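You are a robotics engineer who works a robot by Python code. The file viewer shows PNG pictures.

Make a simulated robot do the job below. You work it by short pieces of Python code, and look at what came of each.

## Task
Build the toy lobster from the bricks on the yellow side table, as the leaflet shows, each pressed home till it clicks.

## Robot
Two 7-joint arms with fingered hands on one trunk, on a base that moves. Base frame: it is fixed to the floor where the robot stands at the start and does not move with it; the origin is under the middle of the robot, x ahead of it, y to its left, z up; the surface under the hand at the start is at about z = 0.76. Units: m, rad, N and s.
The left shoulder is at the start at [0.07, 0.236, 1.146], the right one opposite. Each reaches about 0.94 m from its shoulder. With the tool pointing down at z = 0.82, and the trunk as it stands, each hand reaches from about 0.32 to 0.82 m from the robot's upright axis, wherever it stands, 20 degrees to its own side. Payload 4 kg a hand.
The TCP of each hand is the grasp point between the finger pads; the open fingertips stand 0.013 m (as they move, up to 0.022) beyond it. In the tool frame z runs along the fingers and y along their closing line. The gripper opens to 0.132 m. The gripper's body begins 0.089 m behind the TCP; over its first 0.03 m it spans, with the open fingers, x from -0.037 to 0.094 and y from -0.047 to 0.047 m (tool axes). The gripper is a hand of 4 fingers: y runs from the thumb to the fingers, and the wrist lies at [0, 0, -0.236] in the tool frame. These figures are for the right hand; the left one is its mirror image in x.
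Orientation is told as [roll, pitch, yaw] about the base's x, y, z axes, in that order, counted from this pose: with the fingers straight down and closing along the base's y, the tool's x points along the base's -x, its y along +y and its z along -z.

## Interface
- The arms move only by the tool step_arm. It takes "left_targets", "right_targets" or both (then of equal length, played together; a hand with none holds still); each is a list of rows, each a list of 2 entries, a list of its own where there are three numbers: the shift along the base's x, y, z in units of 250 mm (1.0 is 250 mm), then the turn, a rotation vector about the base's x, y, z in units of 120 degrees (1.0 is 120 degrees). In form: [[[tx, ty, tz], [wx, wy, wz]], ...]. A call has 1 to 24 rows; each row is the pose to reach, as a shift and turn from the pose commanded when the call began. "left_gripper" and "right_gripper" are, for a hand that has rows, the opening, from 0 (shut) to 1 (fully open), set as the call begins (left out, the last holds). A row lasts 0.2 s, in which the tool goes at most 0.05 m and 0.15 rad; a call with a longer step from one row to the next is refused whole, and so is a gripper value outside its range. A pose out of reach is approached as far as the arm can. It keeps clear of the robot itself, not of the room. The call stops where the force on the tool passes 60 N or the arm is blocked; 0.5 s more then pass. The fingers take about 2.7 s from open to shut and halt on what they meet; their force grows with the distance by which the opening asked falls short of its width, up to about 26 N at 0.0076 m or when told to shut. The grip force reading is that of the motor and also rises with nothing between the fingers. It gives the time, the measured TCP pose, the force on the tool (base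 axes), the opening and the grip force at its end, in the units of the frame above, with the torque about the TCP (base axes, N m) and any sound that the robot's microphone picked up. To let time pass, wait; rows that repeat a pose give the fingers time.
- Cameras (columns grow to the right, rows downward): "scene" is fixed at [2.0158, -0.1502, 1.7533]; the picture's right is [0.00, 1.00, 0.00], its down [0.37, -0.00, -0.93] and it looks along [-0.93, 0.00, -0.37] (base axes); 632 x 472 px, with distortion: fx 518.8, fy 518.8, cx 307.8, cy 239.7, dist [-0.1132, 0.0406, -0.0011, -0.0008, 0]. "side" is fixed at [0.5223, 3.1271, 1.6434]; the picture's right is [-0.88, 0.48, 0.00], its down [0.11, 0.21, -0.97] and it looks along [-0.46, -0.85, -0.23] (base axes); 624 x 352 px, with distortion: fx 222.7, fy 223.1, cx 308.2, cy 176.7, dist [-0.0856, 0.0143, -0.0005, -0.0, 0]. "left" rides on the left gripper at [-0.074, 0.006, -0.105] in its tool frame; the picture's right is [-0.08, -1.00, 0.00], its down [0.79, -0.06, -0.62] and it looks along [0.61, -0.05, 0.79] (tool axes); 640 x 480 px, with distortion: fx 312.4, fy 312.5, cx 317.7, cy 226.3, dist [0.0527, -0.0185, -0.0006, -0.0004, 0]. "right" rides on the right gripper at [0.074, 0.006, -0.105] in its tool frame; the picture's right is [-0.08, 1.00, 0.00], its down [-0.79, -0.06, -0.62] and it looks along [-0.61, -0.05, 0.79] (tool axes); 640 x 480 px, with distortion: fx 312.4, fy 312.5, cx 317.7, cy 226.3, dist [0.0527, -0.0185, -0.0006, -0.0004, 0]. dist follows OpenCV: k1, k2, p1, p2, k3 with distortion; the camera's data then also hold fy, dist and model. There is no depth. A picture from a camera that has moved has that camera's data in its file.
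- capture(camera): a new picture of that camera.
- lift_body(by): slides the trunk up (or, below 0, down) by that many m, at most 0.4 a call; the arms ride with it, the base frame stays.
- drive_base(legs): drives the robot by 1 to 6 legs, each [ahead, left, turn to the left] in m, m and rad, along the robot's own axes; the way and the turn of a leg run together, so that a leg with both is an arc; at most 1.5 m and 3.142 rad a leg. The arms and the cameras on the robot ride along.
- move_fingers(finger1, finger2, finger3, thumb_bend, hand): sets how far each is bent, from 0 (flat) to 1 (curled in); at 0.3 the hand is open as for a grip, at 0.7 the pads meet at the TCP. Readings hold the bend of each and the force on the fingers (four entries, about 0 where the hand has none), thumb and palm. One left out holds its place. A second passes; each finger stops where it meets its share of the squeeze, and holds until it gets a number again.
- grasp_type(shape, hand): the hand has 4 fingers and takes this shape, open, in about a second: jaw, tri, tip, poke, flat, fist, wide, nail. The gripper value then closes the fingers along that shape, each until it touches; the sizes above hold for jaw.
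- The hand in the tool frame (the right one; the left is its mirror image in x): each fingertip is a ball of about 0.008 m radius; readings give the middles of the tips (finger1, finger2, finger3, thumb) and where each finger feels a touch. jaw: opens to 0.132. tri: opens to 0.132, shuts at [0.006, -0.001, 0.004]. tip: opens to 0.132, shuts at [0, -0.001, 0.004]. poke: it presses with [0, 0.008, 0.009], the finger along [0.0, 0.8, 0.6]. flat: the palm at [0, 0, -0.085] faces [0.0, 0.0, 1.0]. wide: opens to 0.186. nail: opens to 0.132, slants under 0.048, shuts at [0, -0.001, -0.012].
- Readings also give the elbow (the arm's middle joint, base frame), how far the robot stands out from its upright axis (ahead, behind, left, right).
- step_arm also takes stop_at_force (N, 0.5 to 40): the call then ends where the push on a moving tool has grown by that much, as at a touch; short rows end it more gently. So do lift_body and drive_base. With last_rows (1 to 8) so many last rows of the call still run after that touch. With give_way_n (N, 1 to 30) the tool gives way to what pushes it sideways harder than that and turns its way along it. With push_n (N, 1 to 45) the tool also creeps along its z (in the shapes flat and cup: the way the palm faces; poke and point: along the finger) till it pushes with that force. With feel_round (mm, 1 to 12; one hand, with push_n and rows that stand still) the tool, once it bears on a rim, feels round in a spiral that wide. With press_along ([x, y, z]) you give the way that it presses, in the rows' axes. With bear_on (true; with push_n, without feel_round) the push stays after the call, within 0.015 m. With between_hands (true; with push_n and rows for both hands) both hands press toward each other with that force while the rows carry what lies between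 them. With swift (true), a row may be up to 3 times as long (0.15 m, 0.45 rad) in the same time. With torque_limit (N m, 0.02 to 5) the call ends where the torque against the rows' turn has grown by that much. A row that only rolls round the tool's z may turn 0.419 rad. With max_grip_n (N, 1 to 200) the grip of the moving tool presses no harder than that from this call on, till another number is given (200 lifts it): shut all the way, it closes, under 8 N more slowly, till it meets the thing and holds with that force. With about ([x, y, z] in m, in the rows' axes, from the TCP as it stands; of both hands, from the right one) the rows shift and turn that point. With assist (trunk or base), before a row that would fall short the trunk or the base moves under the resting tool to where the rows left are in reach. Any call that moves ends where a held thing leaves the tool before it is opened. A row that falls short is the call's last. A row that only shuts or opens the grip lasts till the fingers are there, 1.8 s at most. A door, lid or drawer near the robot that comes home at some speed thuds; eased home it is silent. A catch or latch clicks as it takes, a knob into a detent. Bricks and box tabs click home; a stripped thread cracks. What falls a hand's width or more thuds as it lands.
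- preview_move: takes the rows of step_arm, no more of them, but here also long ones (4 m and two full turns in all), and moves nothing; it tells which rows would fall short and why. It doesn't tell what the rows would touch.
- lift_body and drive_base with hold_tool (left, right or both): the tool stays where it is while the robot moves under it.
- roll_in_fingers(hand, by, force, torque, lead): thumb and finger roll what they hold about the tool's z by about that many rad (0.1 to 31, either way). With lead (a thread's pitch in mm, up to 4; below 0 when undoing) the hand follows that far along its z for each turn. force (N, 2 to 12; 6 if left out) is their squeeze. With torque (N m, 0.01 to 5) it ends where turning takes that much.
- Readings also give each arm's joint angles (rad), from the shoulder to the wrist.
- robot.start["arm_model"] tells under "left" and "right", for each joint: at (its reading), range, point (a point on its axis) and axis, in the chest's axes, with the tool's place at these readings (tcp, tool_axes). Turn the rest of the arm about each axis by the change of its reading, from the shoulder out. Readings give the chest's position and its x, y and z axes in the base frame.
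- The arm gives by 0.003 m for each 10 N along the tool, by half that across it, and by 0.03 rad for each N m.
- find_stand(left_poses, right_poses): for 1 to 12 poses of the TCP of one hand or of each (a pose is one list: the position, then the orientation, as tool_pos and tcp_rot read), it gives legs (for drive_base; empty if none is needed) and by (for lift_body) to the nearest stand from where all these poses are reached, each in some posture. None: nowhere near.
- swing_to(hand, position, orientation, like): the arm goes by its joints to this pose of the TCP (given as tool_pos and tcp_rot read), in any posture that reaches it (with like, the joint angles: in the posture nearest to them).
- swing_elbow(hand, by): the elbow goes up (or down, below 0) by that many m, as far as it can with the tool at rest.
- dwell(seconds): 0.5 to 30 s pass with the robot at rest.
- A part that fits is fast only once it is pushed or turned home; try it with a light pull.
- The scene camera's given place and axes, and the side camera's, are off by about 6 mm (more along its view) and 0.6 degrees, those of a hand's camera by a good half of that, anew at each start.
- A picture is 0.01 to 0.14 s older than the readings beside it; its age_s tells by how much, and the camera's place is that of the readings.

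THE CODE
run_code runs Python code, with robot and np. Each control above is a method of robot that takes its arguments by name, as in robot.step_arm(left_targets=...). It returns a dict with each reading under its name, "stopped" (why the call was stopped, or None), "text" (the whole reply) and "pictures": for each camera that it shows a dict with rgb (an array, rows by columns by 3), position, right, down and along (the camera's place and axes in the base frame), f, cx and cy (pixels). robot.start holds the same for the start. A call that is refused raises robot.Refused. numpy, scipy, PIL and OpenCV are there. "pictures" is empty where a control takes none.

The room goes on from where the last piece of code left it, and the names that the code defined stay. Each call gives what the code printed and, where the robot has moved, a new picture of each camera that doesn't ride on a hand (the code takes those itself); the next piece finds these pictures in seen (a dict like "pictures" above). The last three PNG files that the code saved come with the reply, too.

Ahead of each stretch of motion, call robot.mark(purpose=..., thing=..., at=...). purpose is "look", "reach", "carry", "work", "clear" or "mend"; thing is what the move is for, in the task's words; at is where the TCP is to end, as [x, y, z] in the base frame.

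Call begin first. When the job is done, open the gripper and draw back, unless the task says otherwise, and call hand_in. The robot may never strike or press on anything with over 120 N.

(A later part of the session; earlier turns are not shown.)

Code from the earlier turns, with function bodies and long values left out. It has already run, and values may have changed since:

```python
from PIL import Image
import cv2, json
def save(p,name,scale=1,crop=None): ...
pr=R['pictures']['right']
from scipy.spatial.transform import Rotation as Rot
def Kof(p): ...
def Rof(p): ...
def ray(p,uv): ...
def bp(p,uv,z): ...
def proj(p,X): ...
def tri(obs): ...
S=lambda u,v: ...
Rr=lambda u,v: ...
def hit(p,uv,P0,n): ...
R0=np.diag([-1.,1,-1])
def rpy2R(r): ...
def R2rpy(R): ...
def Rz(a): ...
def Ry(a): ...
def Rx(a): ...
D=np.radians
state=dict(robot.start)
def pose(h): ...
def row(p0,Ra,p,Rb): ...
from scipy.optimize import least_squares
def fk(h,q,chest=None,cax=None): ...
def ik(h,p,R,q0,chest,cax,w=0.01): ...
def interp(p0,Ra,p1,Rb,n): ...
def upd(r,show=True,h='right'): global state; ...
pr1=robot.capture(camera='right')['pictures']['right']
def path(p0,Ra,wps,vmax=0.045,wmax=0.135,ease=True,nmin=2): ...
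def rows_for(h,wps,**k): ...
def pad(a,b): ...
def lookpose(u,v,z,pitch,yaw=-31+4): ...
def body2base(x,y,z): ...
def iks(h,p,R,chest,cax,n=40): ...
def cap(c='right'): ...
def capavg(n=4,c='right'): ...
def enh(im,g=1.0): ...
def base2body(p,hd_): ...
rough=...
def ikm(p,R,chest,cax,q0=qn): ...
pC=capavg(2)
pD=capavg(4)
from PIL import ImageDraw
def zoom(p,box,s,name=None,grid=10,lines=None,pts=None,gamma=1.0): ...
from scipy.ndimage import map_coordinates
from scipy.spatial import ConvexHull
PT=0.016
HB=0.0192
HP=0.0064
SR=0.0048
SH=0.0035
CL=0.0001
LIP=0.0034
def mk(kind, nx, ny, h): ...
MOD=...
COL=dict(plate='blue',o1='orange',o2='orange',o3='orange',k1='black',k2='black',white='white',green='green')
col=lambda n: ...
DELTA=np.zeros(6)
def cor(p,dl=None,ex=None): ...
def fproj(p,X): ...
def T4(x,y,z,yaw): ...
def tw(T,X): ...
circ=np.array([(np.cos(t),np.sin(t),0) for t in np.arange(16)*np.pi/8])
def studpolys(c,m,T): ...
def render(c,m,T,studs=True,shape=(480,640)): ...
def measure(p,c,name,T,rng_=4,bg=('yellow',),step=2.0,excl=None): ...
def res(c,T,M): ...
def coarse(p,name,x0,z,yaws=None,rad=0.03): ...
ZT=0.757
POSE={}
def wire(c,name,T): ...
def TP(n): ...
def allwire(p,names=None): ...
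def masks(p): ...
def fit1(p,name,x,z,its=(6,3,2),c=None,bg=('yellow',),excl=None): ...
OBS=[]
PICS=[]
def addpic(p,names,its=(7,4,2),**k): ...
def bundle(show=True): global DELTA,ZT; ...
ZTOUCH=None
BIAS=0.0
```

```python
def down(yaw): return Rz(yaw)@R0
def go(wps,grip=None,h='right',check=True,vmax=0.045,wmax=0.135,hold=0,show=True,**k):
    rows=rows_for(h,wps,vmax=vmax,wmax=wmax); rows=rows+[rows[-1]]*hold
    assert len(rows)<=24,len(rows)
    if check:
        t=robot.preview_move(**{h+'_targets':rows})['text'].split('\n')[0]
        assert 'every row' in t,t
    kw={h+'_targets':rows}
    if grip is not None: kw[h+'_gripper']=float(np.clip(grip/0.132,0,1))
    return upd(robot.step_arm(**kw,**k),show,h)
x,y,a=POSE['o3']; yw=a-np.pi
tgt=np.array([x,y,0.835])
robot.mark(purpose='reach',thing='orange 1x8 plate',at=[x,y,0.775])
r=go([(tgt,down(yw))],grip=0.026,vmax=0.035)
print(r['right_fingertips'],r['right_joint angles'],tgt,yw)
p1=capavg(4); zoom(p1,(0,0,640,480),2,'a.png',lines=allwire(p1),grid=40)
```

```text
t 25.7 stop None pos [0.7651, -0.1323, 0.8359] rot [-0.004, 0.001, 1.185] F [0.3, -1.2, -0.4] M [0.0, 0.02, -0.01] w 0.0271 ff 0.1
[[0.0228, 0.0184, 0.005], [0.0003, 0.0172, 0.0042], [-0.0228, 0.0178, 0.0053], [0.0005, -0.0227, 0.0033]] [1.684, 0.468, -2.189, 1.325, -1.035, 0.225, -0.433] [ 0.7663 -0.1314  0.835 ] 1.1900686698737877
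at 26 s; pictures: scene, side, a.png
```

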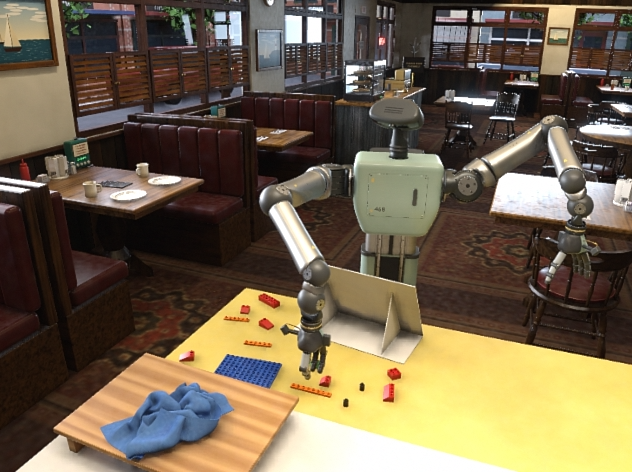

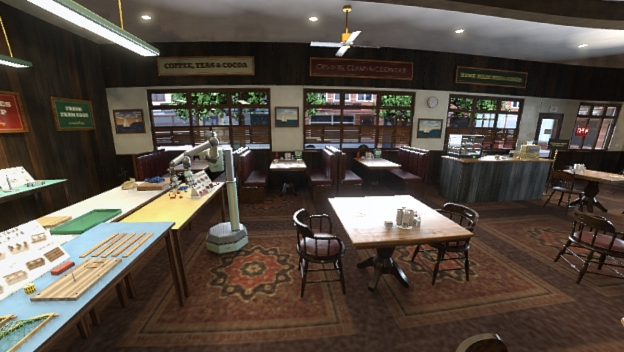

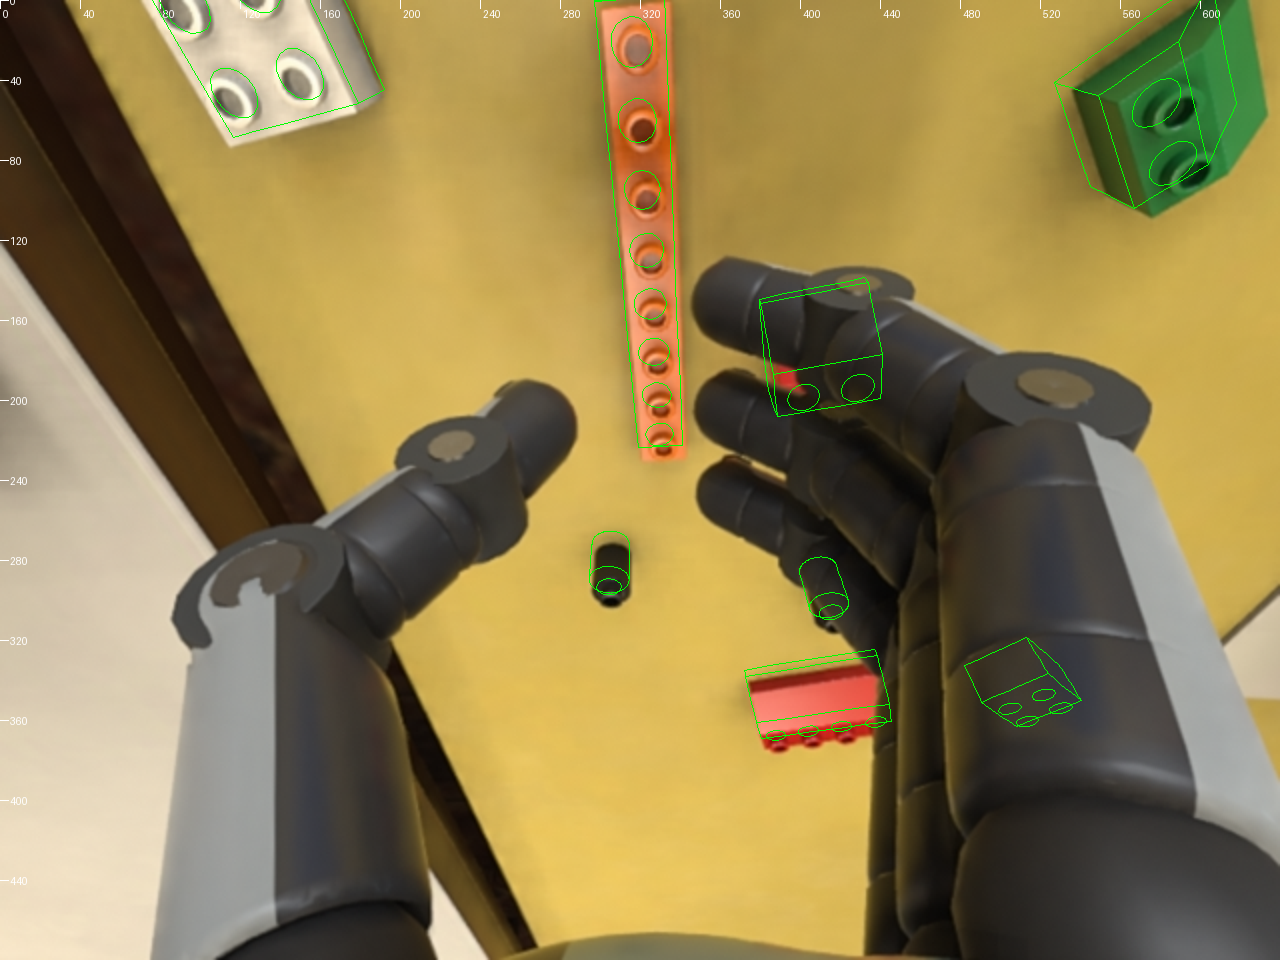

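```python
addpic(p1,['o3','white','green','k2','s5'],its=(12,6,3,2))
def bundle(show=True,pn=(.0004,.002)):
    global DELTA,ZT
    names=sorted({o[1] for o in OBS}); pid={id(p):i for i,p in enumerate(PICS)}
    x0=np.r_[DELTA,ZT,np.concatenate([POSE0.get(n,POSE[n]) for n in names]),np.zeros(6*len(PICS))]
    o=7+3*len(names)
    def f(v):
        cs=[cor(p,v[:6],v[o+6*i:o+6*i+6]) for i,p in enumerate(PICS)]; out=[]
        for p,n,M in OBS:
            k=7+3*names.index(n); e=res(cs[pid[id(p)]],T4(v[k],v[k+1],v[6],v[k+2]),M)
            e=np.sign(e)*np.sqrt(2*0.16*(np.sqrt(1+e*e/0.16)-1))
            out.append(e/0.3*min(1,np.sqrt(16/len(e))))
        out.append(v[:6]/[.003,.003,.003,.006,.006,.006]); out.append((v[o:].reshape(-1,6)/np.repeat(pn,3)).ravel())
        out.append((v[7:o]-x0[7:o])*0.5)
        if ZTOUCH is not None: out.append([(v[6]-ZTOUCH)/0.0004])
        return np.concatenate(out)
    s=least_squares(f,x0,x_scale=np.r_[[.001]*7,[.001,.001,.02]*len(names),[.001]*(6*len(PICS))],max_nfev=15)
    v=s.x; DELTA=v[:6]; ZT=v[6]
    for i,n in enumerate(names):
        if n in POSE0: POSE0[n]=v[7+3*i:10+3*i]
        else: POSE[n]=v[7+3*i:10+3*i]
    for i,p in enumerate(PICS): p['ex']=v[o+6*i:o+6*i+6]
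    sd=np.sqrt(np.diag(np.linalg.pinv(s.jac.T@s.jac)))
    if show:
        print('DELTA',(DELTA*1000).round(2),'sd',(sd[:6]*1000).round(2),'ZT %.4f'%ZT,sd[6].round(4),'cost',round(s.cost,1))
        print((v[o:].reshape(-1,6)*1000).round(1))
POSE0={}
bundle()
for n in ['o3','s4','plate']: print(n,POSE[n][:2],np.degrees(POSE[n][2]).round(1))
def intool(p):
    c=cor(p); P,R=p['tool']; q=dict(c); q['position']=R.T@(c['position']-P)
    for k in('right','down','along'): q[k]=R.T@c[k]
    return q
ct=intool(p1); print(ct['position'],ct['along'])
for nm,uv,xx in [('f cap1',(429,142),0.033),('f cap2',(528,193),0.035),('t cap1',(226,223),0.011),('t cap2',(130,286),0.012)]:
    print(nm,hit(ct,uv,np.array([xx,0,0]),np.array([1.,0,0])))
def ballwire(ct,c,r=0.008):
    d=c-ct['position']; d/=np.linalg.norm(d); u=np.cross(d,[0,1,0]); u/=np.linalg.norm(u); v=np.cross(d,u)
    return list(fproj(ct,np.array([c+r*(np.cos(t)*u+np.sin(t)*v) for t in np.linspace(0,2*np.pi,25)])))
L=[(ballwire(ct,np.array(t)),(255,0,255)) for t in state['right_fingertips']]
zoom(p1,(180,0,480,320),4,'a.png',lines=allwire(p1)+L,grid=20,gamma=0.7)
```

```text
o3 213 rms 0.32 mean -0.24 [ 1.3  6.1 -0.2]
white 96 rms 1.03 mean -0.63 [2.4 1.  0.3]
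green 79 rms 1.11 mean -0.60 [-3.5  3.7 -0.2]
k2 33 rms 0.09 mean 0.01 [2.6 6.3 7.1]
s5 48 rms 0.62 mean 0.10 [2.2 9.8 0.1]
DELTA [-4.32  0.46  0.65 -2.61  1.31  2.16] sd [0.76 2.05 2.48 1.22 1.85 2.21] ZT 0.7615 0.003 cost 230.3
[[-0.1  0.1 -0.1 -0.6 -1.7 -0.3]
 [ 0.   0.7 -1.5 -2.7 -0.6 -2. ]
 [-0.1  0.4 -0.2 -2.7  0.1  0.7]
 [ 0.2 -0.1  0.1  1.8  4.   3.4]
 [-0.2 -1.   1.7  3.9 -1.7 -1.6]]
o3 [ 0.765  -0.1335] 247.9
s4 [ 0.7273 -0.0892] 255.5
plate [ 0.6686 -0.3348] 254.8
[ 0.0744  0.0012 -0.1059] [-0.6174 -0.0474  0.7852]
f cap1 [ 0.033   0.0317 -0.0156]
f cap2 [ 0.035   0.0427 -0.0489]
t cap1 [ 0.011  -0.0353 -0.0202]
t cap2 [ 0.012  -0.0551 -0.0477]
at 26 s; pictures: a.png
```

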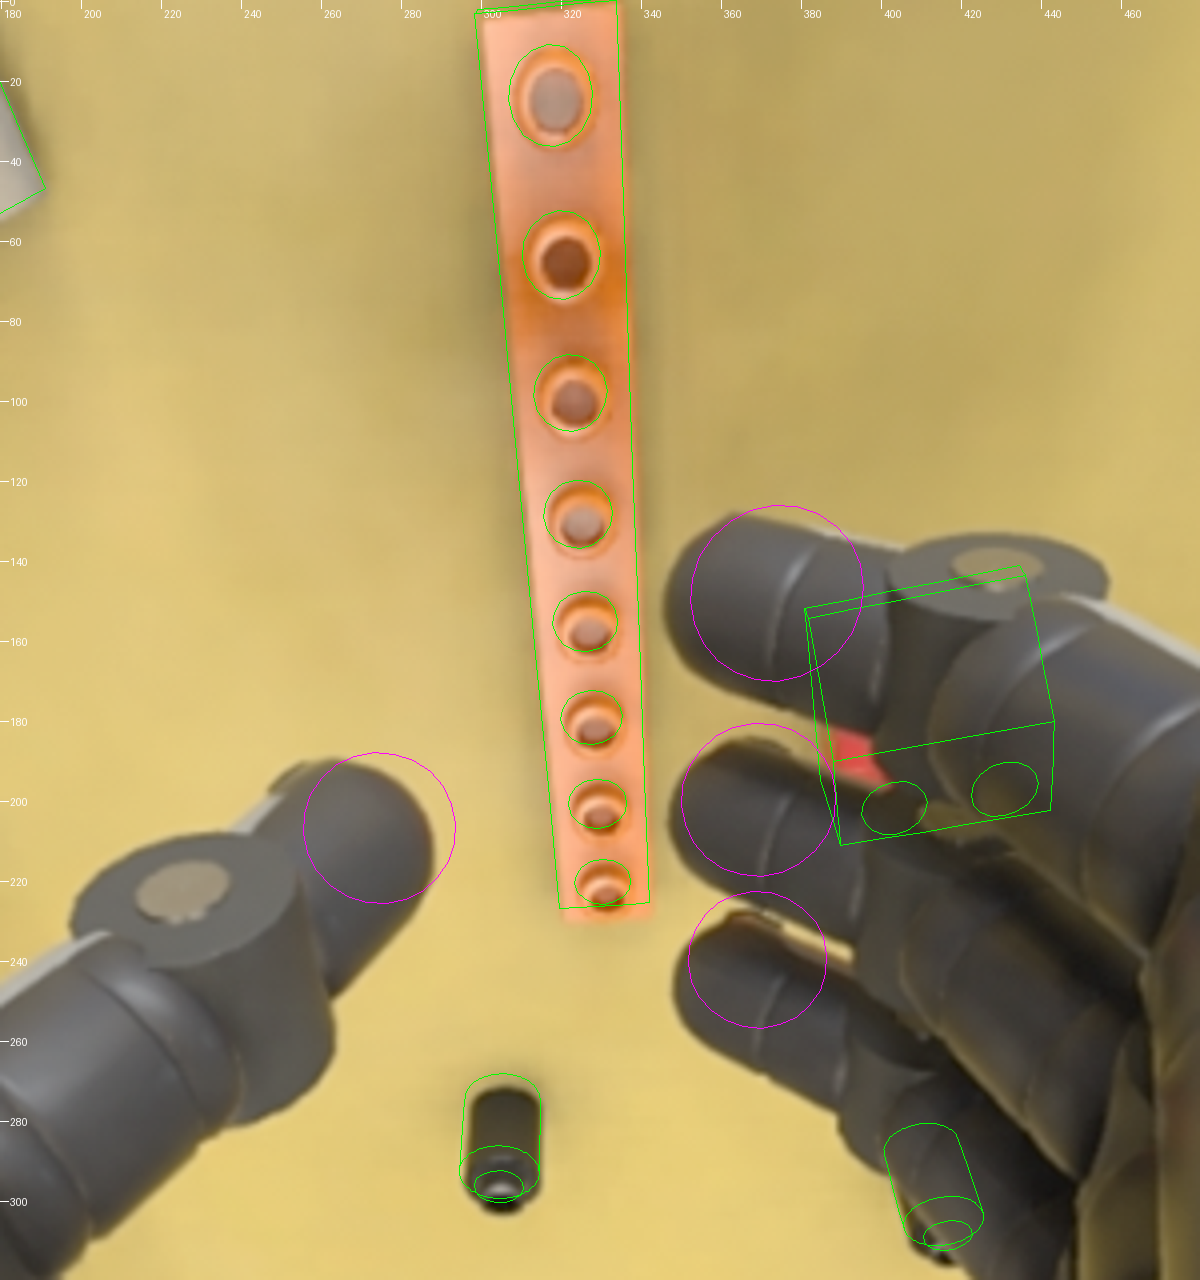

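```python
def bundle2(free=(),pn=(.0004,.002),obs=None,verbose=True):
    obs=obs or OBS
    names=sorted({o[1] for o in obs}); pid={id(p):i for i,p in enumerate(PICS)}
    x0=np.r_[DELTA,ZT,np.concatenate([POSE[n] for n in names]),np.zeros(6*len(PICS)),np.zeros(6)]
    o=7+3*len(names); o2=o+6*len(PICS)
    sg=np.array([0.05 if k in free else 1e-6 for k in('scale','f','cx','cy','ph','bias')])*[1,1,200,200,0.1,10]
    def f(v,det=False):
        cs=[cor(p,v[:6],v[o+6*i:o+6*i+6]) for i,p in enumerate(PICS)]; out=[]; sc,df,dcx,dcy,ph,bi=v[o2:]
        for c in cs: c['f']*=1+df; c['fy']*=1+df; c['cx']+=dcx; c['cy']+=dcy
        for p,n,M in obs:
            X=M[0]*(1+sc)
            if n=='plate': X=X*[1,1,1+ph/HP]
            k=7+3*names.index(n); e=res(cs[pid[id(p)]],T4(v[k],v[k+1],v[6],v[k+2]),(X,M[1],M[2]))-bi
            if det: print('  ',pid[id(p)],n,len(e),'rms %.2f mean %.2f'%(np.sqrt(np.mean(e**2)),e.mean()))
            e=np.sign(e)*np.sqrt(2*0.16*(np.sqrt(1+e*e/0.16)-1))
            out.append(e/0.3*min(1,np.sqrt(16/len(e))))
        out.append(v[:6]/[.003,.003,.003,.006,.006,.006]); out.append((v[o:o2].reshape(-1,6)/np.repeat(pn,3)).ravel())
        out.append((v[7:o]-x0[7:o])*0.5); out.append(v[o2:]/sg)
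        return np.concatenate(out)
    s=least_squares(f,x0,x_scale=np.r_[[.001]*7,[.001,.001,.02]*len(names),[.001]*(6*len(PICS)),sg*0.1],max_nfev=20)
    v=s.x; print(free,'cost',round(s.cost,1),'DELTA',(v[:6]*1000).round(1),'ZT',v[6].round(4),'extra',v[o2:].round(4))
    if verbose: print((v[o:o2].reshape(-1,6)*1000).round(1)); f(v,True)
    return v
bundle2((),verbose=False); bundle2(('scale',),verbose=False); bundle2(('f',),verbose=False); bundle2(('scale','ph','bias'),verbose=True); bundle2(('scale','f','cx','cy','ph','bias'),verbose=False)
```

```text
() cost 230.3 DELTA [-4.3  0.5  0.7 -2.6  1.3  2.2] ZT 0.7615 extra [-0. -0.  0. -0. -0.  0.]
('scale',) cost 200.1 DELTA [-0.2  2.6  1.7 -0.7  3.4  2.7] ZT 0.7656 extra [-0.0156 -0.      0.     -0.     -0.      0.    ]
('f',) cost 218.1 DELTA [-1.9  3.2  2.7  0.3  2.   1.6] ZT 0.7634 extra [-0.     -0.0115 -0.     -0.     -0.      0.    ]
('scale', 'ph', 'bias') cost 195.1 DELTA [-0.9  2.8  2.  -0.9  3.8  2.9] ZT 0.7654 extra [-0.0104 -0.      0.     -0.     -0.0006  0.0992]
[[ 0.1 -0.2 -0.2  1.8  1.1  0.4]
 [-0.2  0.3 -0.9 -0.4 -1.9 -1.1]
 [ 0.1  0.3 -0.1 -2.4  0.5  0.5]
 [-0.2  0.   0.4 -0.7  2.   1.2]
 [ 0.1 -0.3  0.9  1.7 -1.2 -0.7]]
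   0 plate 169 rms 0.24 mean -0.11
   0 o2 79 rms 0.91 mean 0.71
   0 s3 39 rms 0.34 mean -0.20
   0 white 14 rms 0.27 mean -0.04
   1 plate 70 rms 0.19 mean 0.00
   1 white 31 rms 0.21 mean -0.12
   1 o3 75 rms 0.39 mean -0.06
   1 s4 32 rms 0.28 mean 0.03
   1 green 46 rms 0.38 mean 0.26
   1 k1 19 rms 0.59 mean 0.11
   1 k2 18 rms 0.16 mean 0.10
   1 r22 21 rms 0.13 mean 0.09
   1 s5 33 rms 0.22 mean -0.01
   2 plate 76 rms 0.23 mean 0.14
   2 o2 21 rms 0.27 mean -0.22
   2 s3 13 rms 0.21 mean -0.10
   2 s2 23 rms 0.21 mean -0.04
   2 s1 18 rms 0.25 mean -0.19
   2 o1 24 rms 0.14 mean -0.10
   2 b26 50 rms 0.15 mean 0.09
   3 s1 46 rms 0.41 mean -0.33
   3 o1 67 rms 0.35 mean 0.09
   3 s2 41 rms 0.21 mean -0.10
   3 b26 46 rms 0.13 mean 0.06
   4 o3 213 rms 0.25 mean 0.09
   4 white 96 rms 0.12 mean 0.02
   4 green 79 rms 0.40 mean 0.08
   4 k2 33 rms 0.14 mean 0.06
   4 s5 48 rms 1.12 mean 0.40
('scale', 'f', 'cx', 'cy', 'ph', 'bias') cost 179.3 DELTA [-1.5  3.4  2.6  9.2  6.8  2. ] ZT 0.7666 extra [-0.0071 -0.0063  0.8307 -3.8594 -0.0004  0.0884]
at 26 s; pictures: none, as the robot has not moved
```

```python
def setscale(s):
    global PT,HB,HP,SR,SH,LIP,MOD,SC
    old=SC; SC=s; PT=0.016*s; HB=0.0192*s; HP=0.0064*s; SR=0.0048*s; SH=0.0035*s; LIP=0.0034*s
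    MOD=dict(plate=mk('box',12,8,HP),o3=mk('box',8,1,HP),o1=mk('box',6,1,HP),o2=mk('box',6,1,HP),b26=mk('box',6,2,HB),r22=mk('box',2,2,HB),white=mk('box',2,2,HB),
     s1=mk('slope',2,2,HB),s4=mk('slope',2,2,HB),green=mk('slope',2,2,HB),s2=mk('slope',3,2,HB),s3=mk('slope',3,2,HB),s5=mk('slope',2,4,HB),k1=mk('round',1,1,HB),k2=mk('round',1,1,HB))
    for i,(p,n,M) in enumerate(OBS): OBS[i]=(p,n,(M[0]*s/old,M[1],M[2]))
SC=1.0; setscale(0.99)
OBS[:]=[o for o in OBS if not(o[0] is p1 and o[1]=='s5') and not(o[0] is pr and o[1]=='o2')]
bundle()
xo,_=fit1(p1,'o3',POSE['o3'],ZT,(8,4,2)); print(xo,POSE['o3'])
x,y,a=xo; yw=a-np.pi; Rg=down(yw); axd=np.array([np.cos(yw),np.sin(yw),0])
tgt=np.array([x,y,0.792])-0.010*axd+Rg[:,1]*0.0015
r=go([(tgt,Rg)],grip=0.022,vmax=0.015)
print(tgt,r['right_fingertips'])
p2=capavg(4); ct=intool(p2)
L=[(ballwire(ct,np.array(t)),(255,0,255)) for t in state['right_fingertips']]
zoom(p2,(120,0,560,400),3,'a.png',lines=allwire(p2)+L,grid=20,gamma=0.8)
```

```text
DELTA [-1.53  0.78  0.61 -2.31  1.13  2.84] sd [0.77 2.07 2.48 1.32 1.88 2.26] ZT 0.7647 0.003 cost 132.7
[[ 0.1 -0.   0.2  0.5 -0.7  0.5]
 [-0.1  0.4 -0.9 -0.7 -1.9 -1.9]
 [-0.1  0.1 -0.3 -2.6 -0.1 -0.2]
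 [ 0.  -0.   0.3  0.7  3.4  1.7]
 [ 0.  -0.4  0.7  1.8 -0.6  0.1]]
[ 0.7627 -0.1303  4.3253] [ 0.7618 -0.1324  4.3253]
t 27.2 stop None pos [0.7573, -0.1387, 0.7927] rot [0.002, -0.005, 1.187] F [0.3, -0.5, 0.0] M [-0.03, 0.01, -0.02] w 0.0203 ff 0.1
[ 0.7575 -0.139   0.792 ] [[0.0236, 0.0188, 0.0052], [-0.0004, 0.019, 0.0047], [-0.023, 0.0194, 0.0052], [0.0, -0.0212, 0.0042]]
at 27 s; pictures: scene, side, a.png
```

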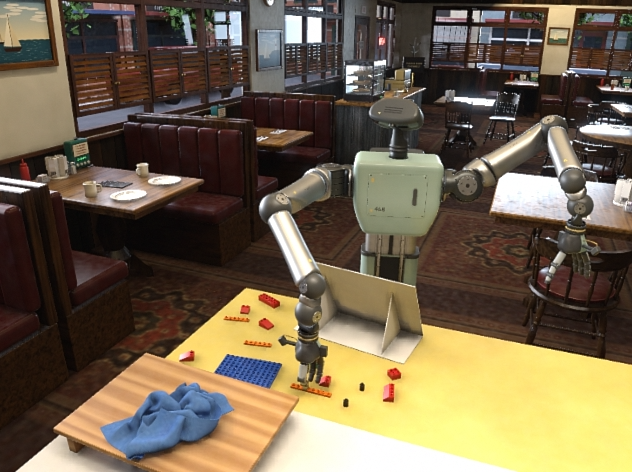

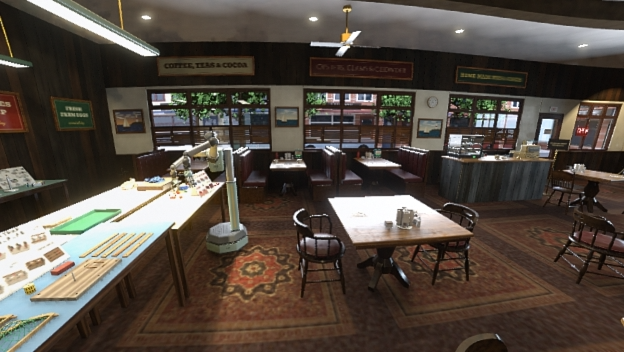

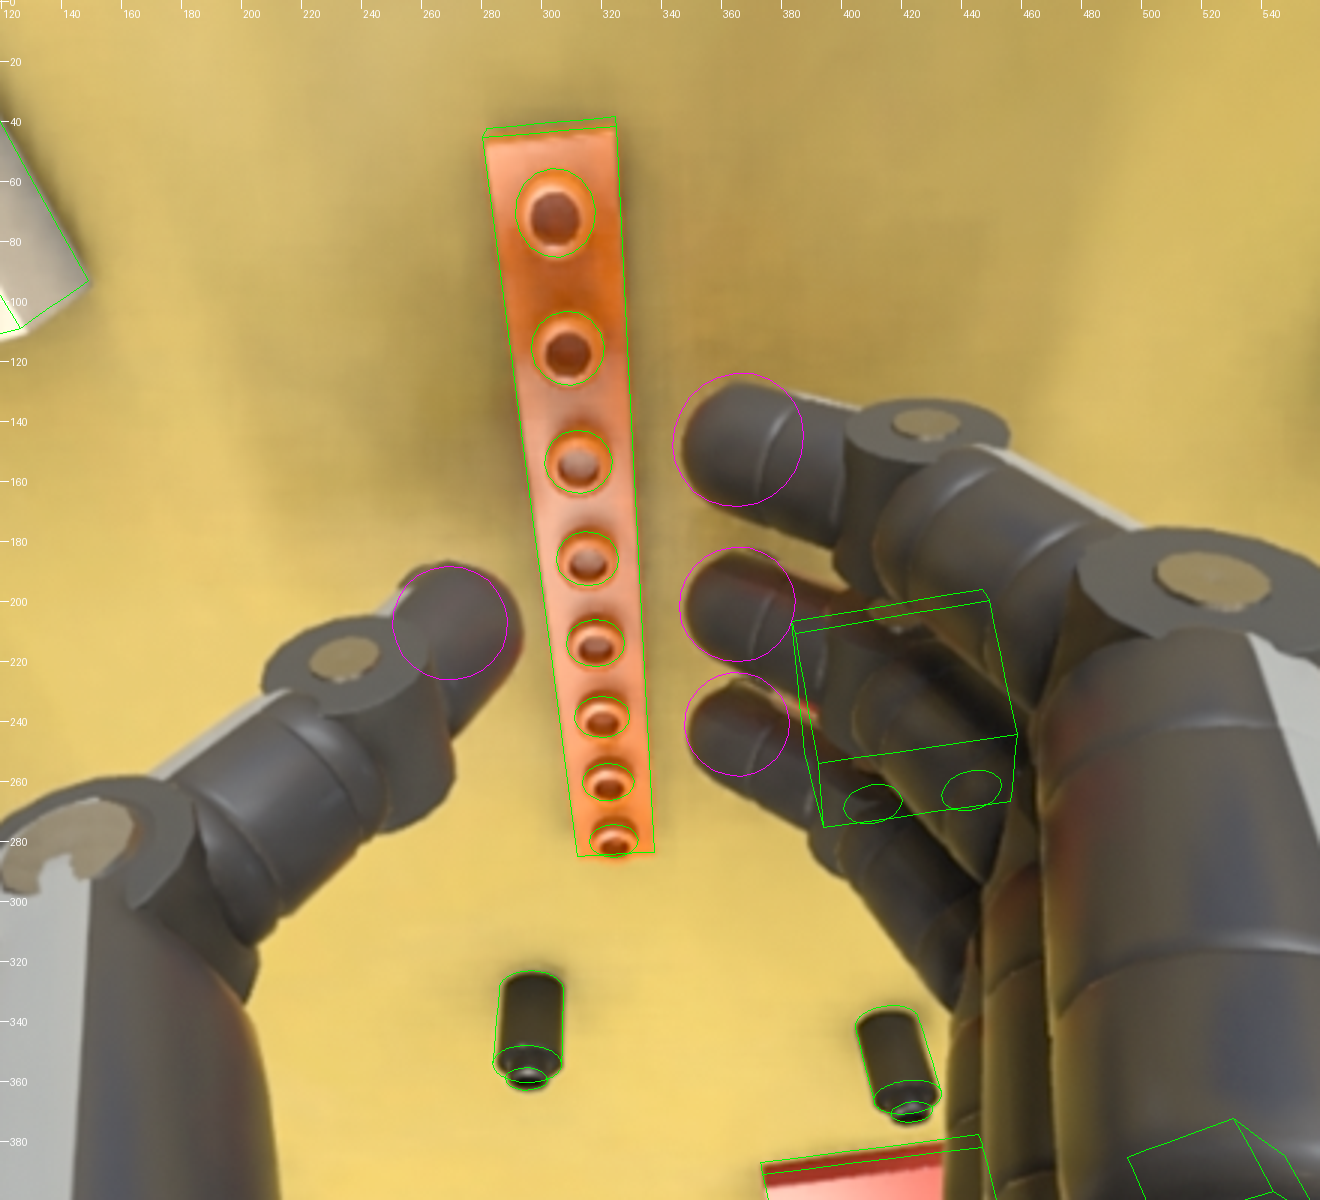

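```python
addpic(p2,['o3','k2','k1'],its=(5,3,2))
xo,_=fit1(p2,'o3',POSE['o3'],ZT,(5,3,2)); P,R=pose('right'); print('piece in tool',R.T@(np.r_[xo[:2],ZT]-P),np.degrees(xo[2]-np.pi),np.degrees(R2rpy(R)))
print('tips',hit(ct,(294,208),np.zeros(3),np.array([1.,0,0])),hit(ct,(347,202),np.zeros(3),np.array([1.,0,0])))
def zrows(dzs,dxy=(0,0)): return [[[dxy[0]/0.25,dxy[1]/0.25,dz/0.25],[0,0,0]] for dz in dzs]
dz=-np.cumsum([0.004,0.003,0.002]+[0.001]*13)
r=upd(robot.step_arm(right_targets=zrows(dz),stop_at_force=1.5)); print(r['text'])
p3=capavg(4); ct=intool(p3)
zoom(p3,(120,0,560,400),3,'a.png',lines=allwire(p3),grid=20,gamma=0.8)
```

```text
o3 251 rms 0.32 mean 0.17 [0.2 0.6 0.1]
k2 42 rms 0.18 mean 0.04 [-0.4  0.  44.4]
k1 41 rms 0.18 mean 0.04 [  0.6   1.2 -47.5]
piece in tool [-0.008  -0.0019  0.0281] 67.8746223268795 [ 0.1146 -0.2865 68.0101]
tips [ 0.     -0.0109  0.0026] [0.     0.0114 0.0045]
t 30.1 stop stopped in row 12 (right hand): the force on the tool changed by as much as was asked; the commanded pose now lies on the row's line, as far along as the tool got pos [0.7561, -0.139, 0.7752] rot [0.002, -0.005, 1.187] F [0.1, 0.7, 0.2] M [0.0, 0.0, -0.01] w 0.0203 ff 0.1
clock: 30.1
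left_tool_pos: [0.5674, 0.684, 1.0494]
left_tcp_rot: [0.002, 0.002, 0.381]
left_contact_force: [0.8, -0.2, 0.2]
left_moment: [0.04, 0.0, 0.0]
left_grip_width: 0.1321
left_finger_force: 0.0
left_shape: jaw
left_bend: [0.3, 0.3, 0.3, 0.3]
left_finger forces: [0.1, 0.1, 0.0, 0.0, 0.1, 0.0]
left_fingertips: [[-0.0223, 0.074, 0.0054], [-0.0001, 0.074, 0.0051], [0.0225, 0.0733, 0.0054], [-0.0008, -0.0753, 0.0039]]
left_joint angles: [0.328, 2.253, -0.6, 2.112, -1.066, 0.447, -2.285]
left_elbow: [0.2882, 0.6873, 1.4654]
right_tool_pos: [0.7561, -0.139, 0.7752]
right_tcp_rot: [0.002, -0.005, 1.187]
right_contact_force: [0.1, 0.7, 0.2]
right_moment: [0.0, 0.0, -0.01]
right_grip_width: 0.0203
right_finger_force: 0.1
right_shape: jaw
right_bend: [0.64, 0.64, 0.64, 0.64]
right_finger forces: [0.0, 0.0, 0.0, 0.0, 0.0, 0.1]
right_fingertips: [[0.0236, 0.0188, 0.0052], [-0.0004, 0.019, 0.0047], [-0.023, 0.0194, 0.0052], [0.0, -0.0212, 0.0042]]
right_joint angles: [1.566, 0.456, -2.206, 1.248, -0.949, 0.187, -0.469]
right_elbow: [0.5304, -0.2336, 1.2437]
right joints allow a turn about the tool's z of: [3.84, -2.618]
trunk travel left (down, up): [-0.743, 0.197]
robot x, y, heading: [0.1937, 0.1799, -0.136]
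stands out: [0.668, 0.288, 0.638, 0.449]
chest position: [0.1963, 0.182, 1.2623]
chest axes: [[0.9906, -0.1365, -0.0029], [0.1365, 0.9906, -0.001], [0.003, 0.0006, 1.0]]
stopped in row 12 (right hand): the force on the tool changed by as much as was asked; the commanded pose now lies on the row's line, as far along as the tool got
at 30 s; pictures: scene, side, a.png
```

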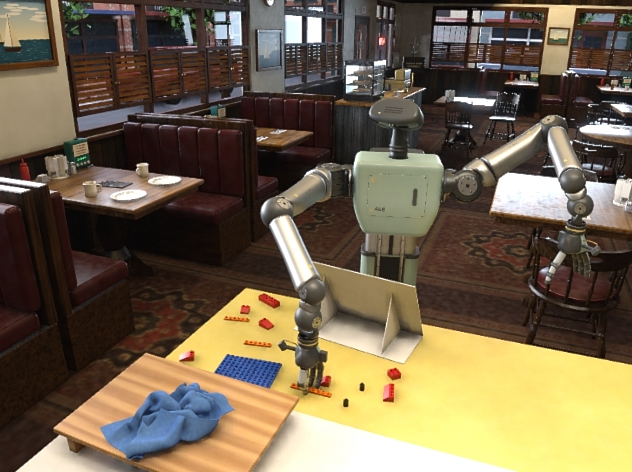

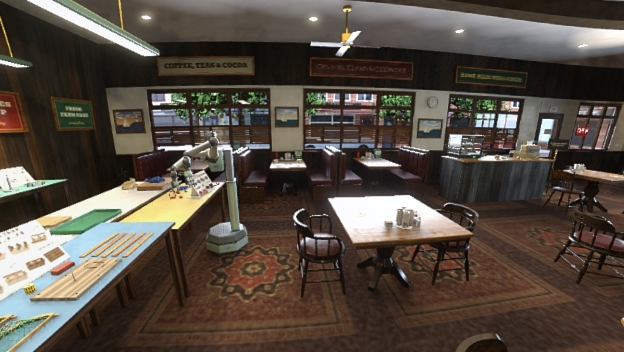

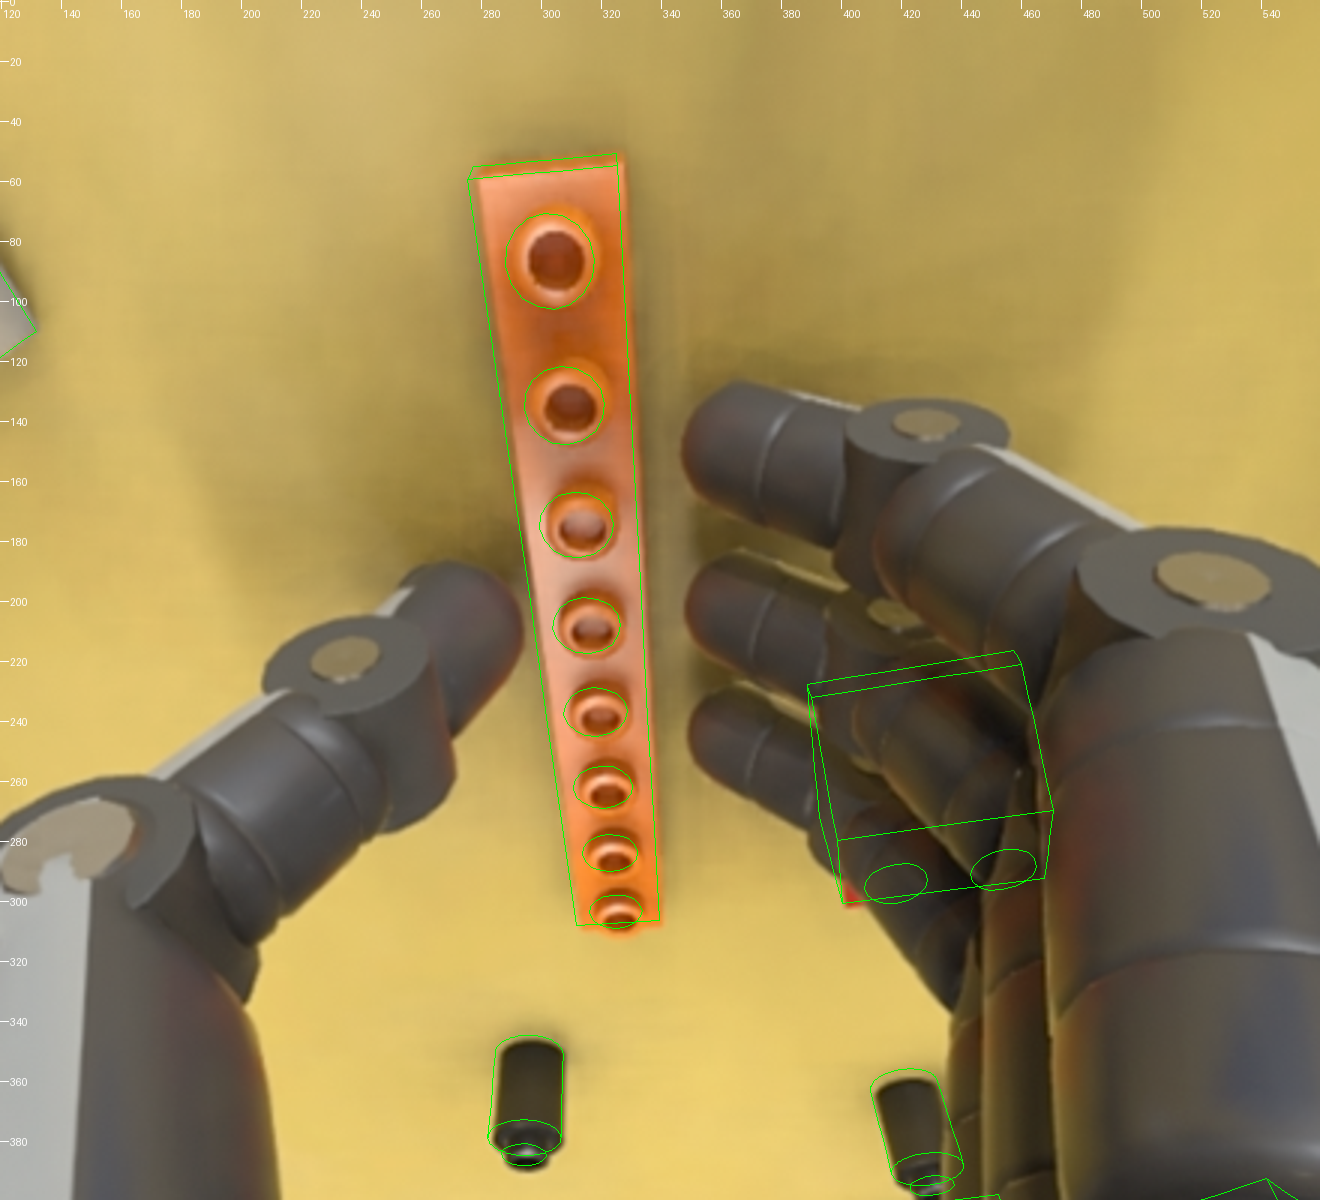

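```python
addpic(p3,['o3','k2','k1'],its=(5,3,2))
ZTOUCH=0.7625; bundle()
P,R=pose('right'); d=-R[:,1]*0.001
r=upd(robot.step_arm(right_targets=zrows([0.002],d[:2])))
r=upd(robot.step_arm(right_targets=zrows([0.0]),right_gripper=0.0,max_grip_n=8)); print(r['right_finger forces'],r['right_fingertips'],r['text'].split('\n')[-1])
p4=capavg(4)
zoom(p4,(200,0,480,340),4,'a.png',lines=allwire(p4,['o3']),grid=20,gamma=0.8)
```

```text
o3 268 rms 0.32 mean -0.08 [-0.7  0.1 -0.1]
k2 45 rms 0.09 mean 0.01 [ 0.1  1.5 40.7]
k1 34 rms 0.27 mean 0.03 [ 0.4  3.5 13.8]
DELTA [-1.48 -0.16  2.38 -1.27  1.69  2.09] sd [0.72 0.97 0.78 1.22 1.81 2.17] ZT 0.7625 0.0004 cost 192.0
[[ 0.1 -0.   0.2  0.2 -0.3  0.7]
 [-0.1  0.5 -1.  -0.9 -1.3 -1.3]
 [-0.1  0.1 -0.3 -3.1 -0.2 -0.3]
 [ 0.  -0.   0.3  0.5  3.3  1.8]
 [ 0.2 -0.4  1.   1.3  0.3  0.1]
 [ 0.2 -0.2 -0.9 -0.3 -0.4  1.1]
 [-0.3  0.1  0.7  2.3 -1.2 -2. ]]
t 30.8 stop None pos [0.7583, -0.1389, 0.778] rot [0.002, -0.005, 1.187] F [0.1, -0.8, 0.6] M [0.0, -0.01, -0.03] w 0.0203 ff 0.1
t 32.3 stop None pos [0.7581, -0.1393, 0.7782] rot [0.0, -0.005, 1.186] F [0.4, 0.6, 3.9] M [-0.02, 0.06, -0.01] w 0.0043 ff 5.1
[2.8, 1.7, 0.7, 0.0, 3.7, 0.0] [[0.0226, 0.0103, 0.0047], [0.0001, 0.0108, 0.0054], [-0.0239, 0.0099, 0.0046], [0.0003, -0.0109, 0.0032]] chest axes: [[0.9906, -0.1365, -0.0026], [0.1365, 0.9906, -0.0011], [0.0028, 0.0008, 1.0]]
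at 32 s; pictures: scene, side, a.png
```

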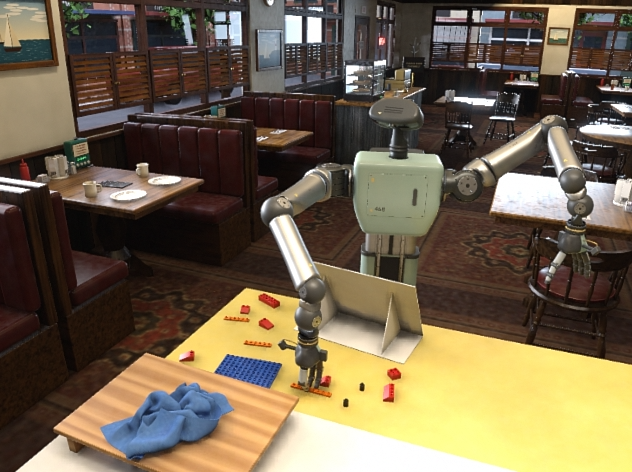

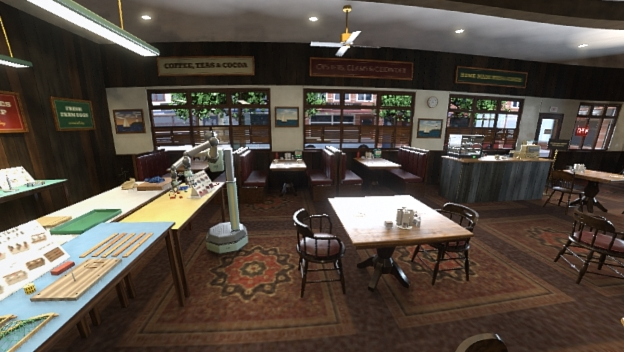

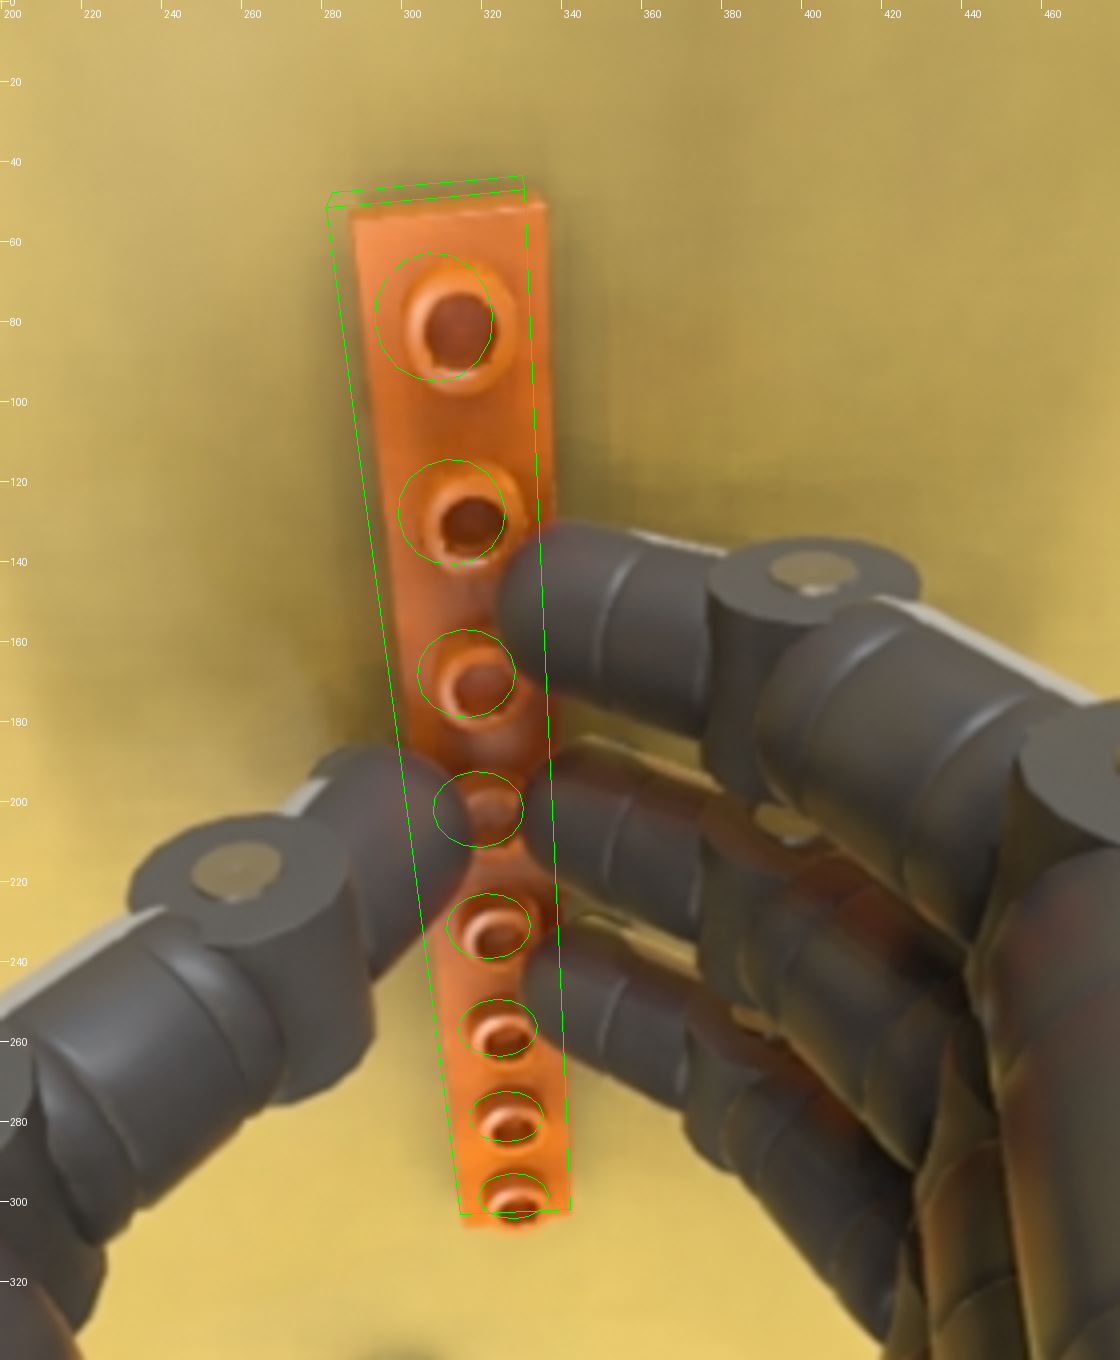

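```python
robot.mark(purpose='mend',thing='orange 1x8 plate',at=[0.758,-0.139,0.773])
r=upd(robot.step_arm(right_targets=zrows([0.0]),right_gripper=0.023/0.132))
r=upd(robot.step_arm(right_targets=zrows(-np.arange(1,11)*0.001),stop_at_force=3)); print(r['right_finger forces'],r['right_fingertips'],r['text'].split('\n')[-1])
p5=capavg(4)
zoom(p5,(200,0,520,340),4,'a.png',lines=allwire(p5,['o3','s4']),grid=20,gamma=0.8)
```

```text
t 33.6 stop None pos [0.7583, -0.139, 0.7775] rot [0.002, -0.005, 1.187] F [0.7, 0.5, 0.0] M [-0.04, -0.02, -0.03] w 0.0228 ff 0.0
t 34.9 stop stopped in row 4 (right hand): the force on the tool changed by as much as was asked; the commanded pose now lies on the row's line, as far along as the tool got pos [0.7578, -0.1406, 0.7751] rot [0.002, -0.005, 1.187] F [-0.4, -0.2, -0.7] M [0.0, 0.0, 0.01] w 0.0232 ff 0.0
[0.1, 0.0, 0.1, 0.0, 0.0, 0.2] [[0.0234, 0.0197, 0.0045], [0.0004, 0.0182, 0.0049], [-0.0235, 0.0193, 0.0053], [-0.0006, -0.021, 0.0037]] stopped in row 4 (right hand): the force on the tool changed by as much as was asked; the commanded pose now lies on the row's line, as far along as the tool got
at 35 s; pictures: scene, side, a.png
```

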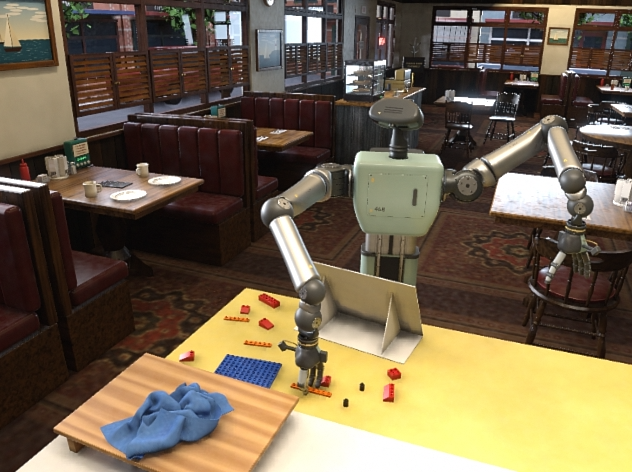

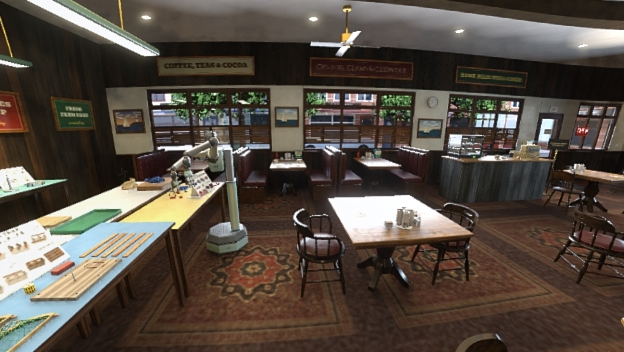

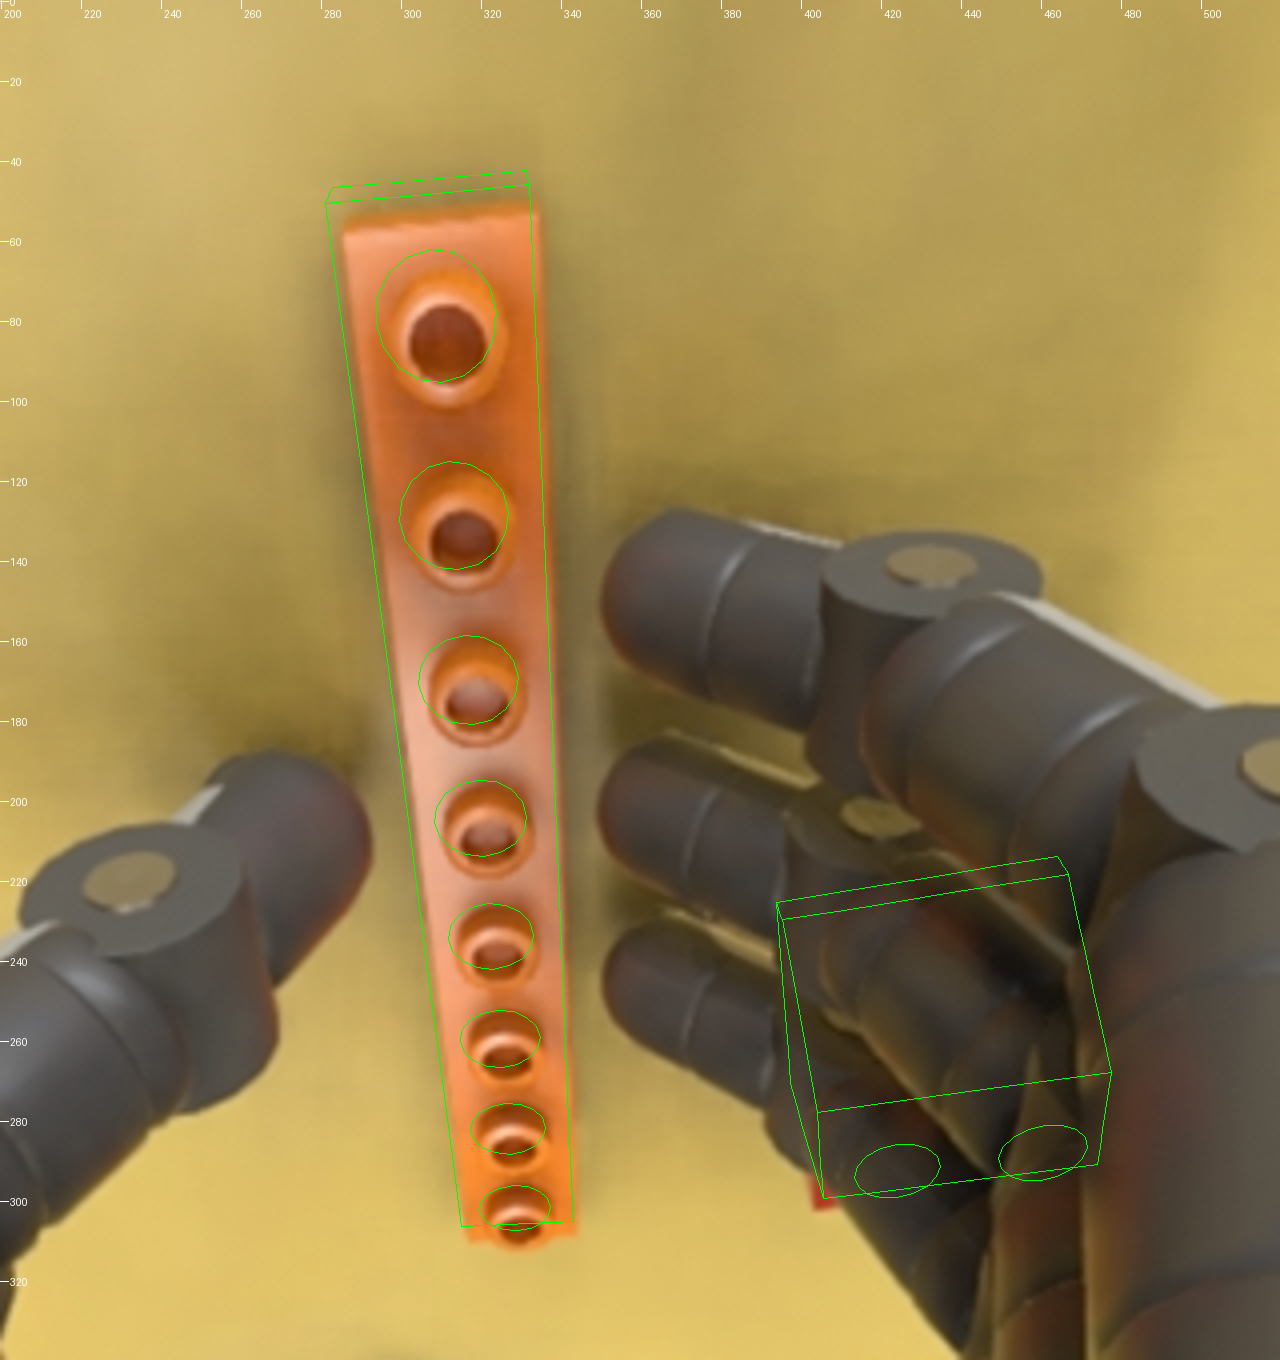

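```python
robot.mark(purpose='reach',thing='orange 1x8 plate',at=[0.758,-0.139,0.7745])
r=upd(robot.step_arm(right_targets=zrows([-0.0005]),right_gripper=0.0,max_grip_n=6)); print(r['right_finger forces'],r['right_fingertips'])
print({k:v for k,v in r.items() if 'touch' in k})
p6=capavg(4)
zoom(p6,(200,0,520,340),4,'a.png',grid=20,gamma=0.8)
```

```text
t 36.0 stop None pos [0.7592, -0.1383, 0.7754] rot [0.002, -0.005, 1.187] F [0.1, -0.4, 1.3] M [0.0, 0.0, 0.01] w 0.009 ff 5.1
[0.6, 0.2, 0.8, 0.0, 1.3, 0.0] [[0.0232, 0.0121, 0.0059], [-0.0004, 0.011, 0.0055], [-0.0233, 0.0119, 0.0049], [-0.0001, -0.0159, 0.0039]]
{'right_touch': [[0.0234, 0.0053, 0.0094], None, [-0.0226, 0.0055, 0.0105], [0.0001, -0.0102, 0.011]]}
at 36 s; pictures: scene, side, a.png
```

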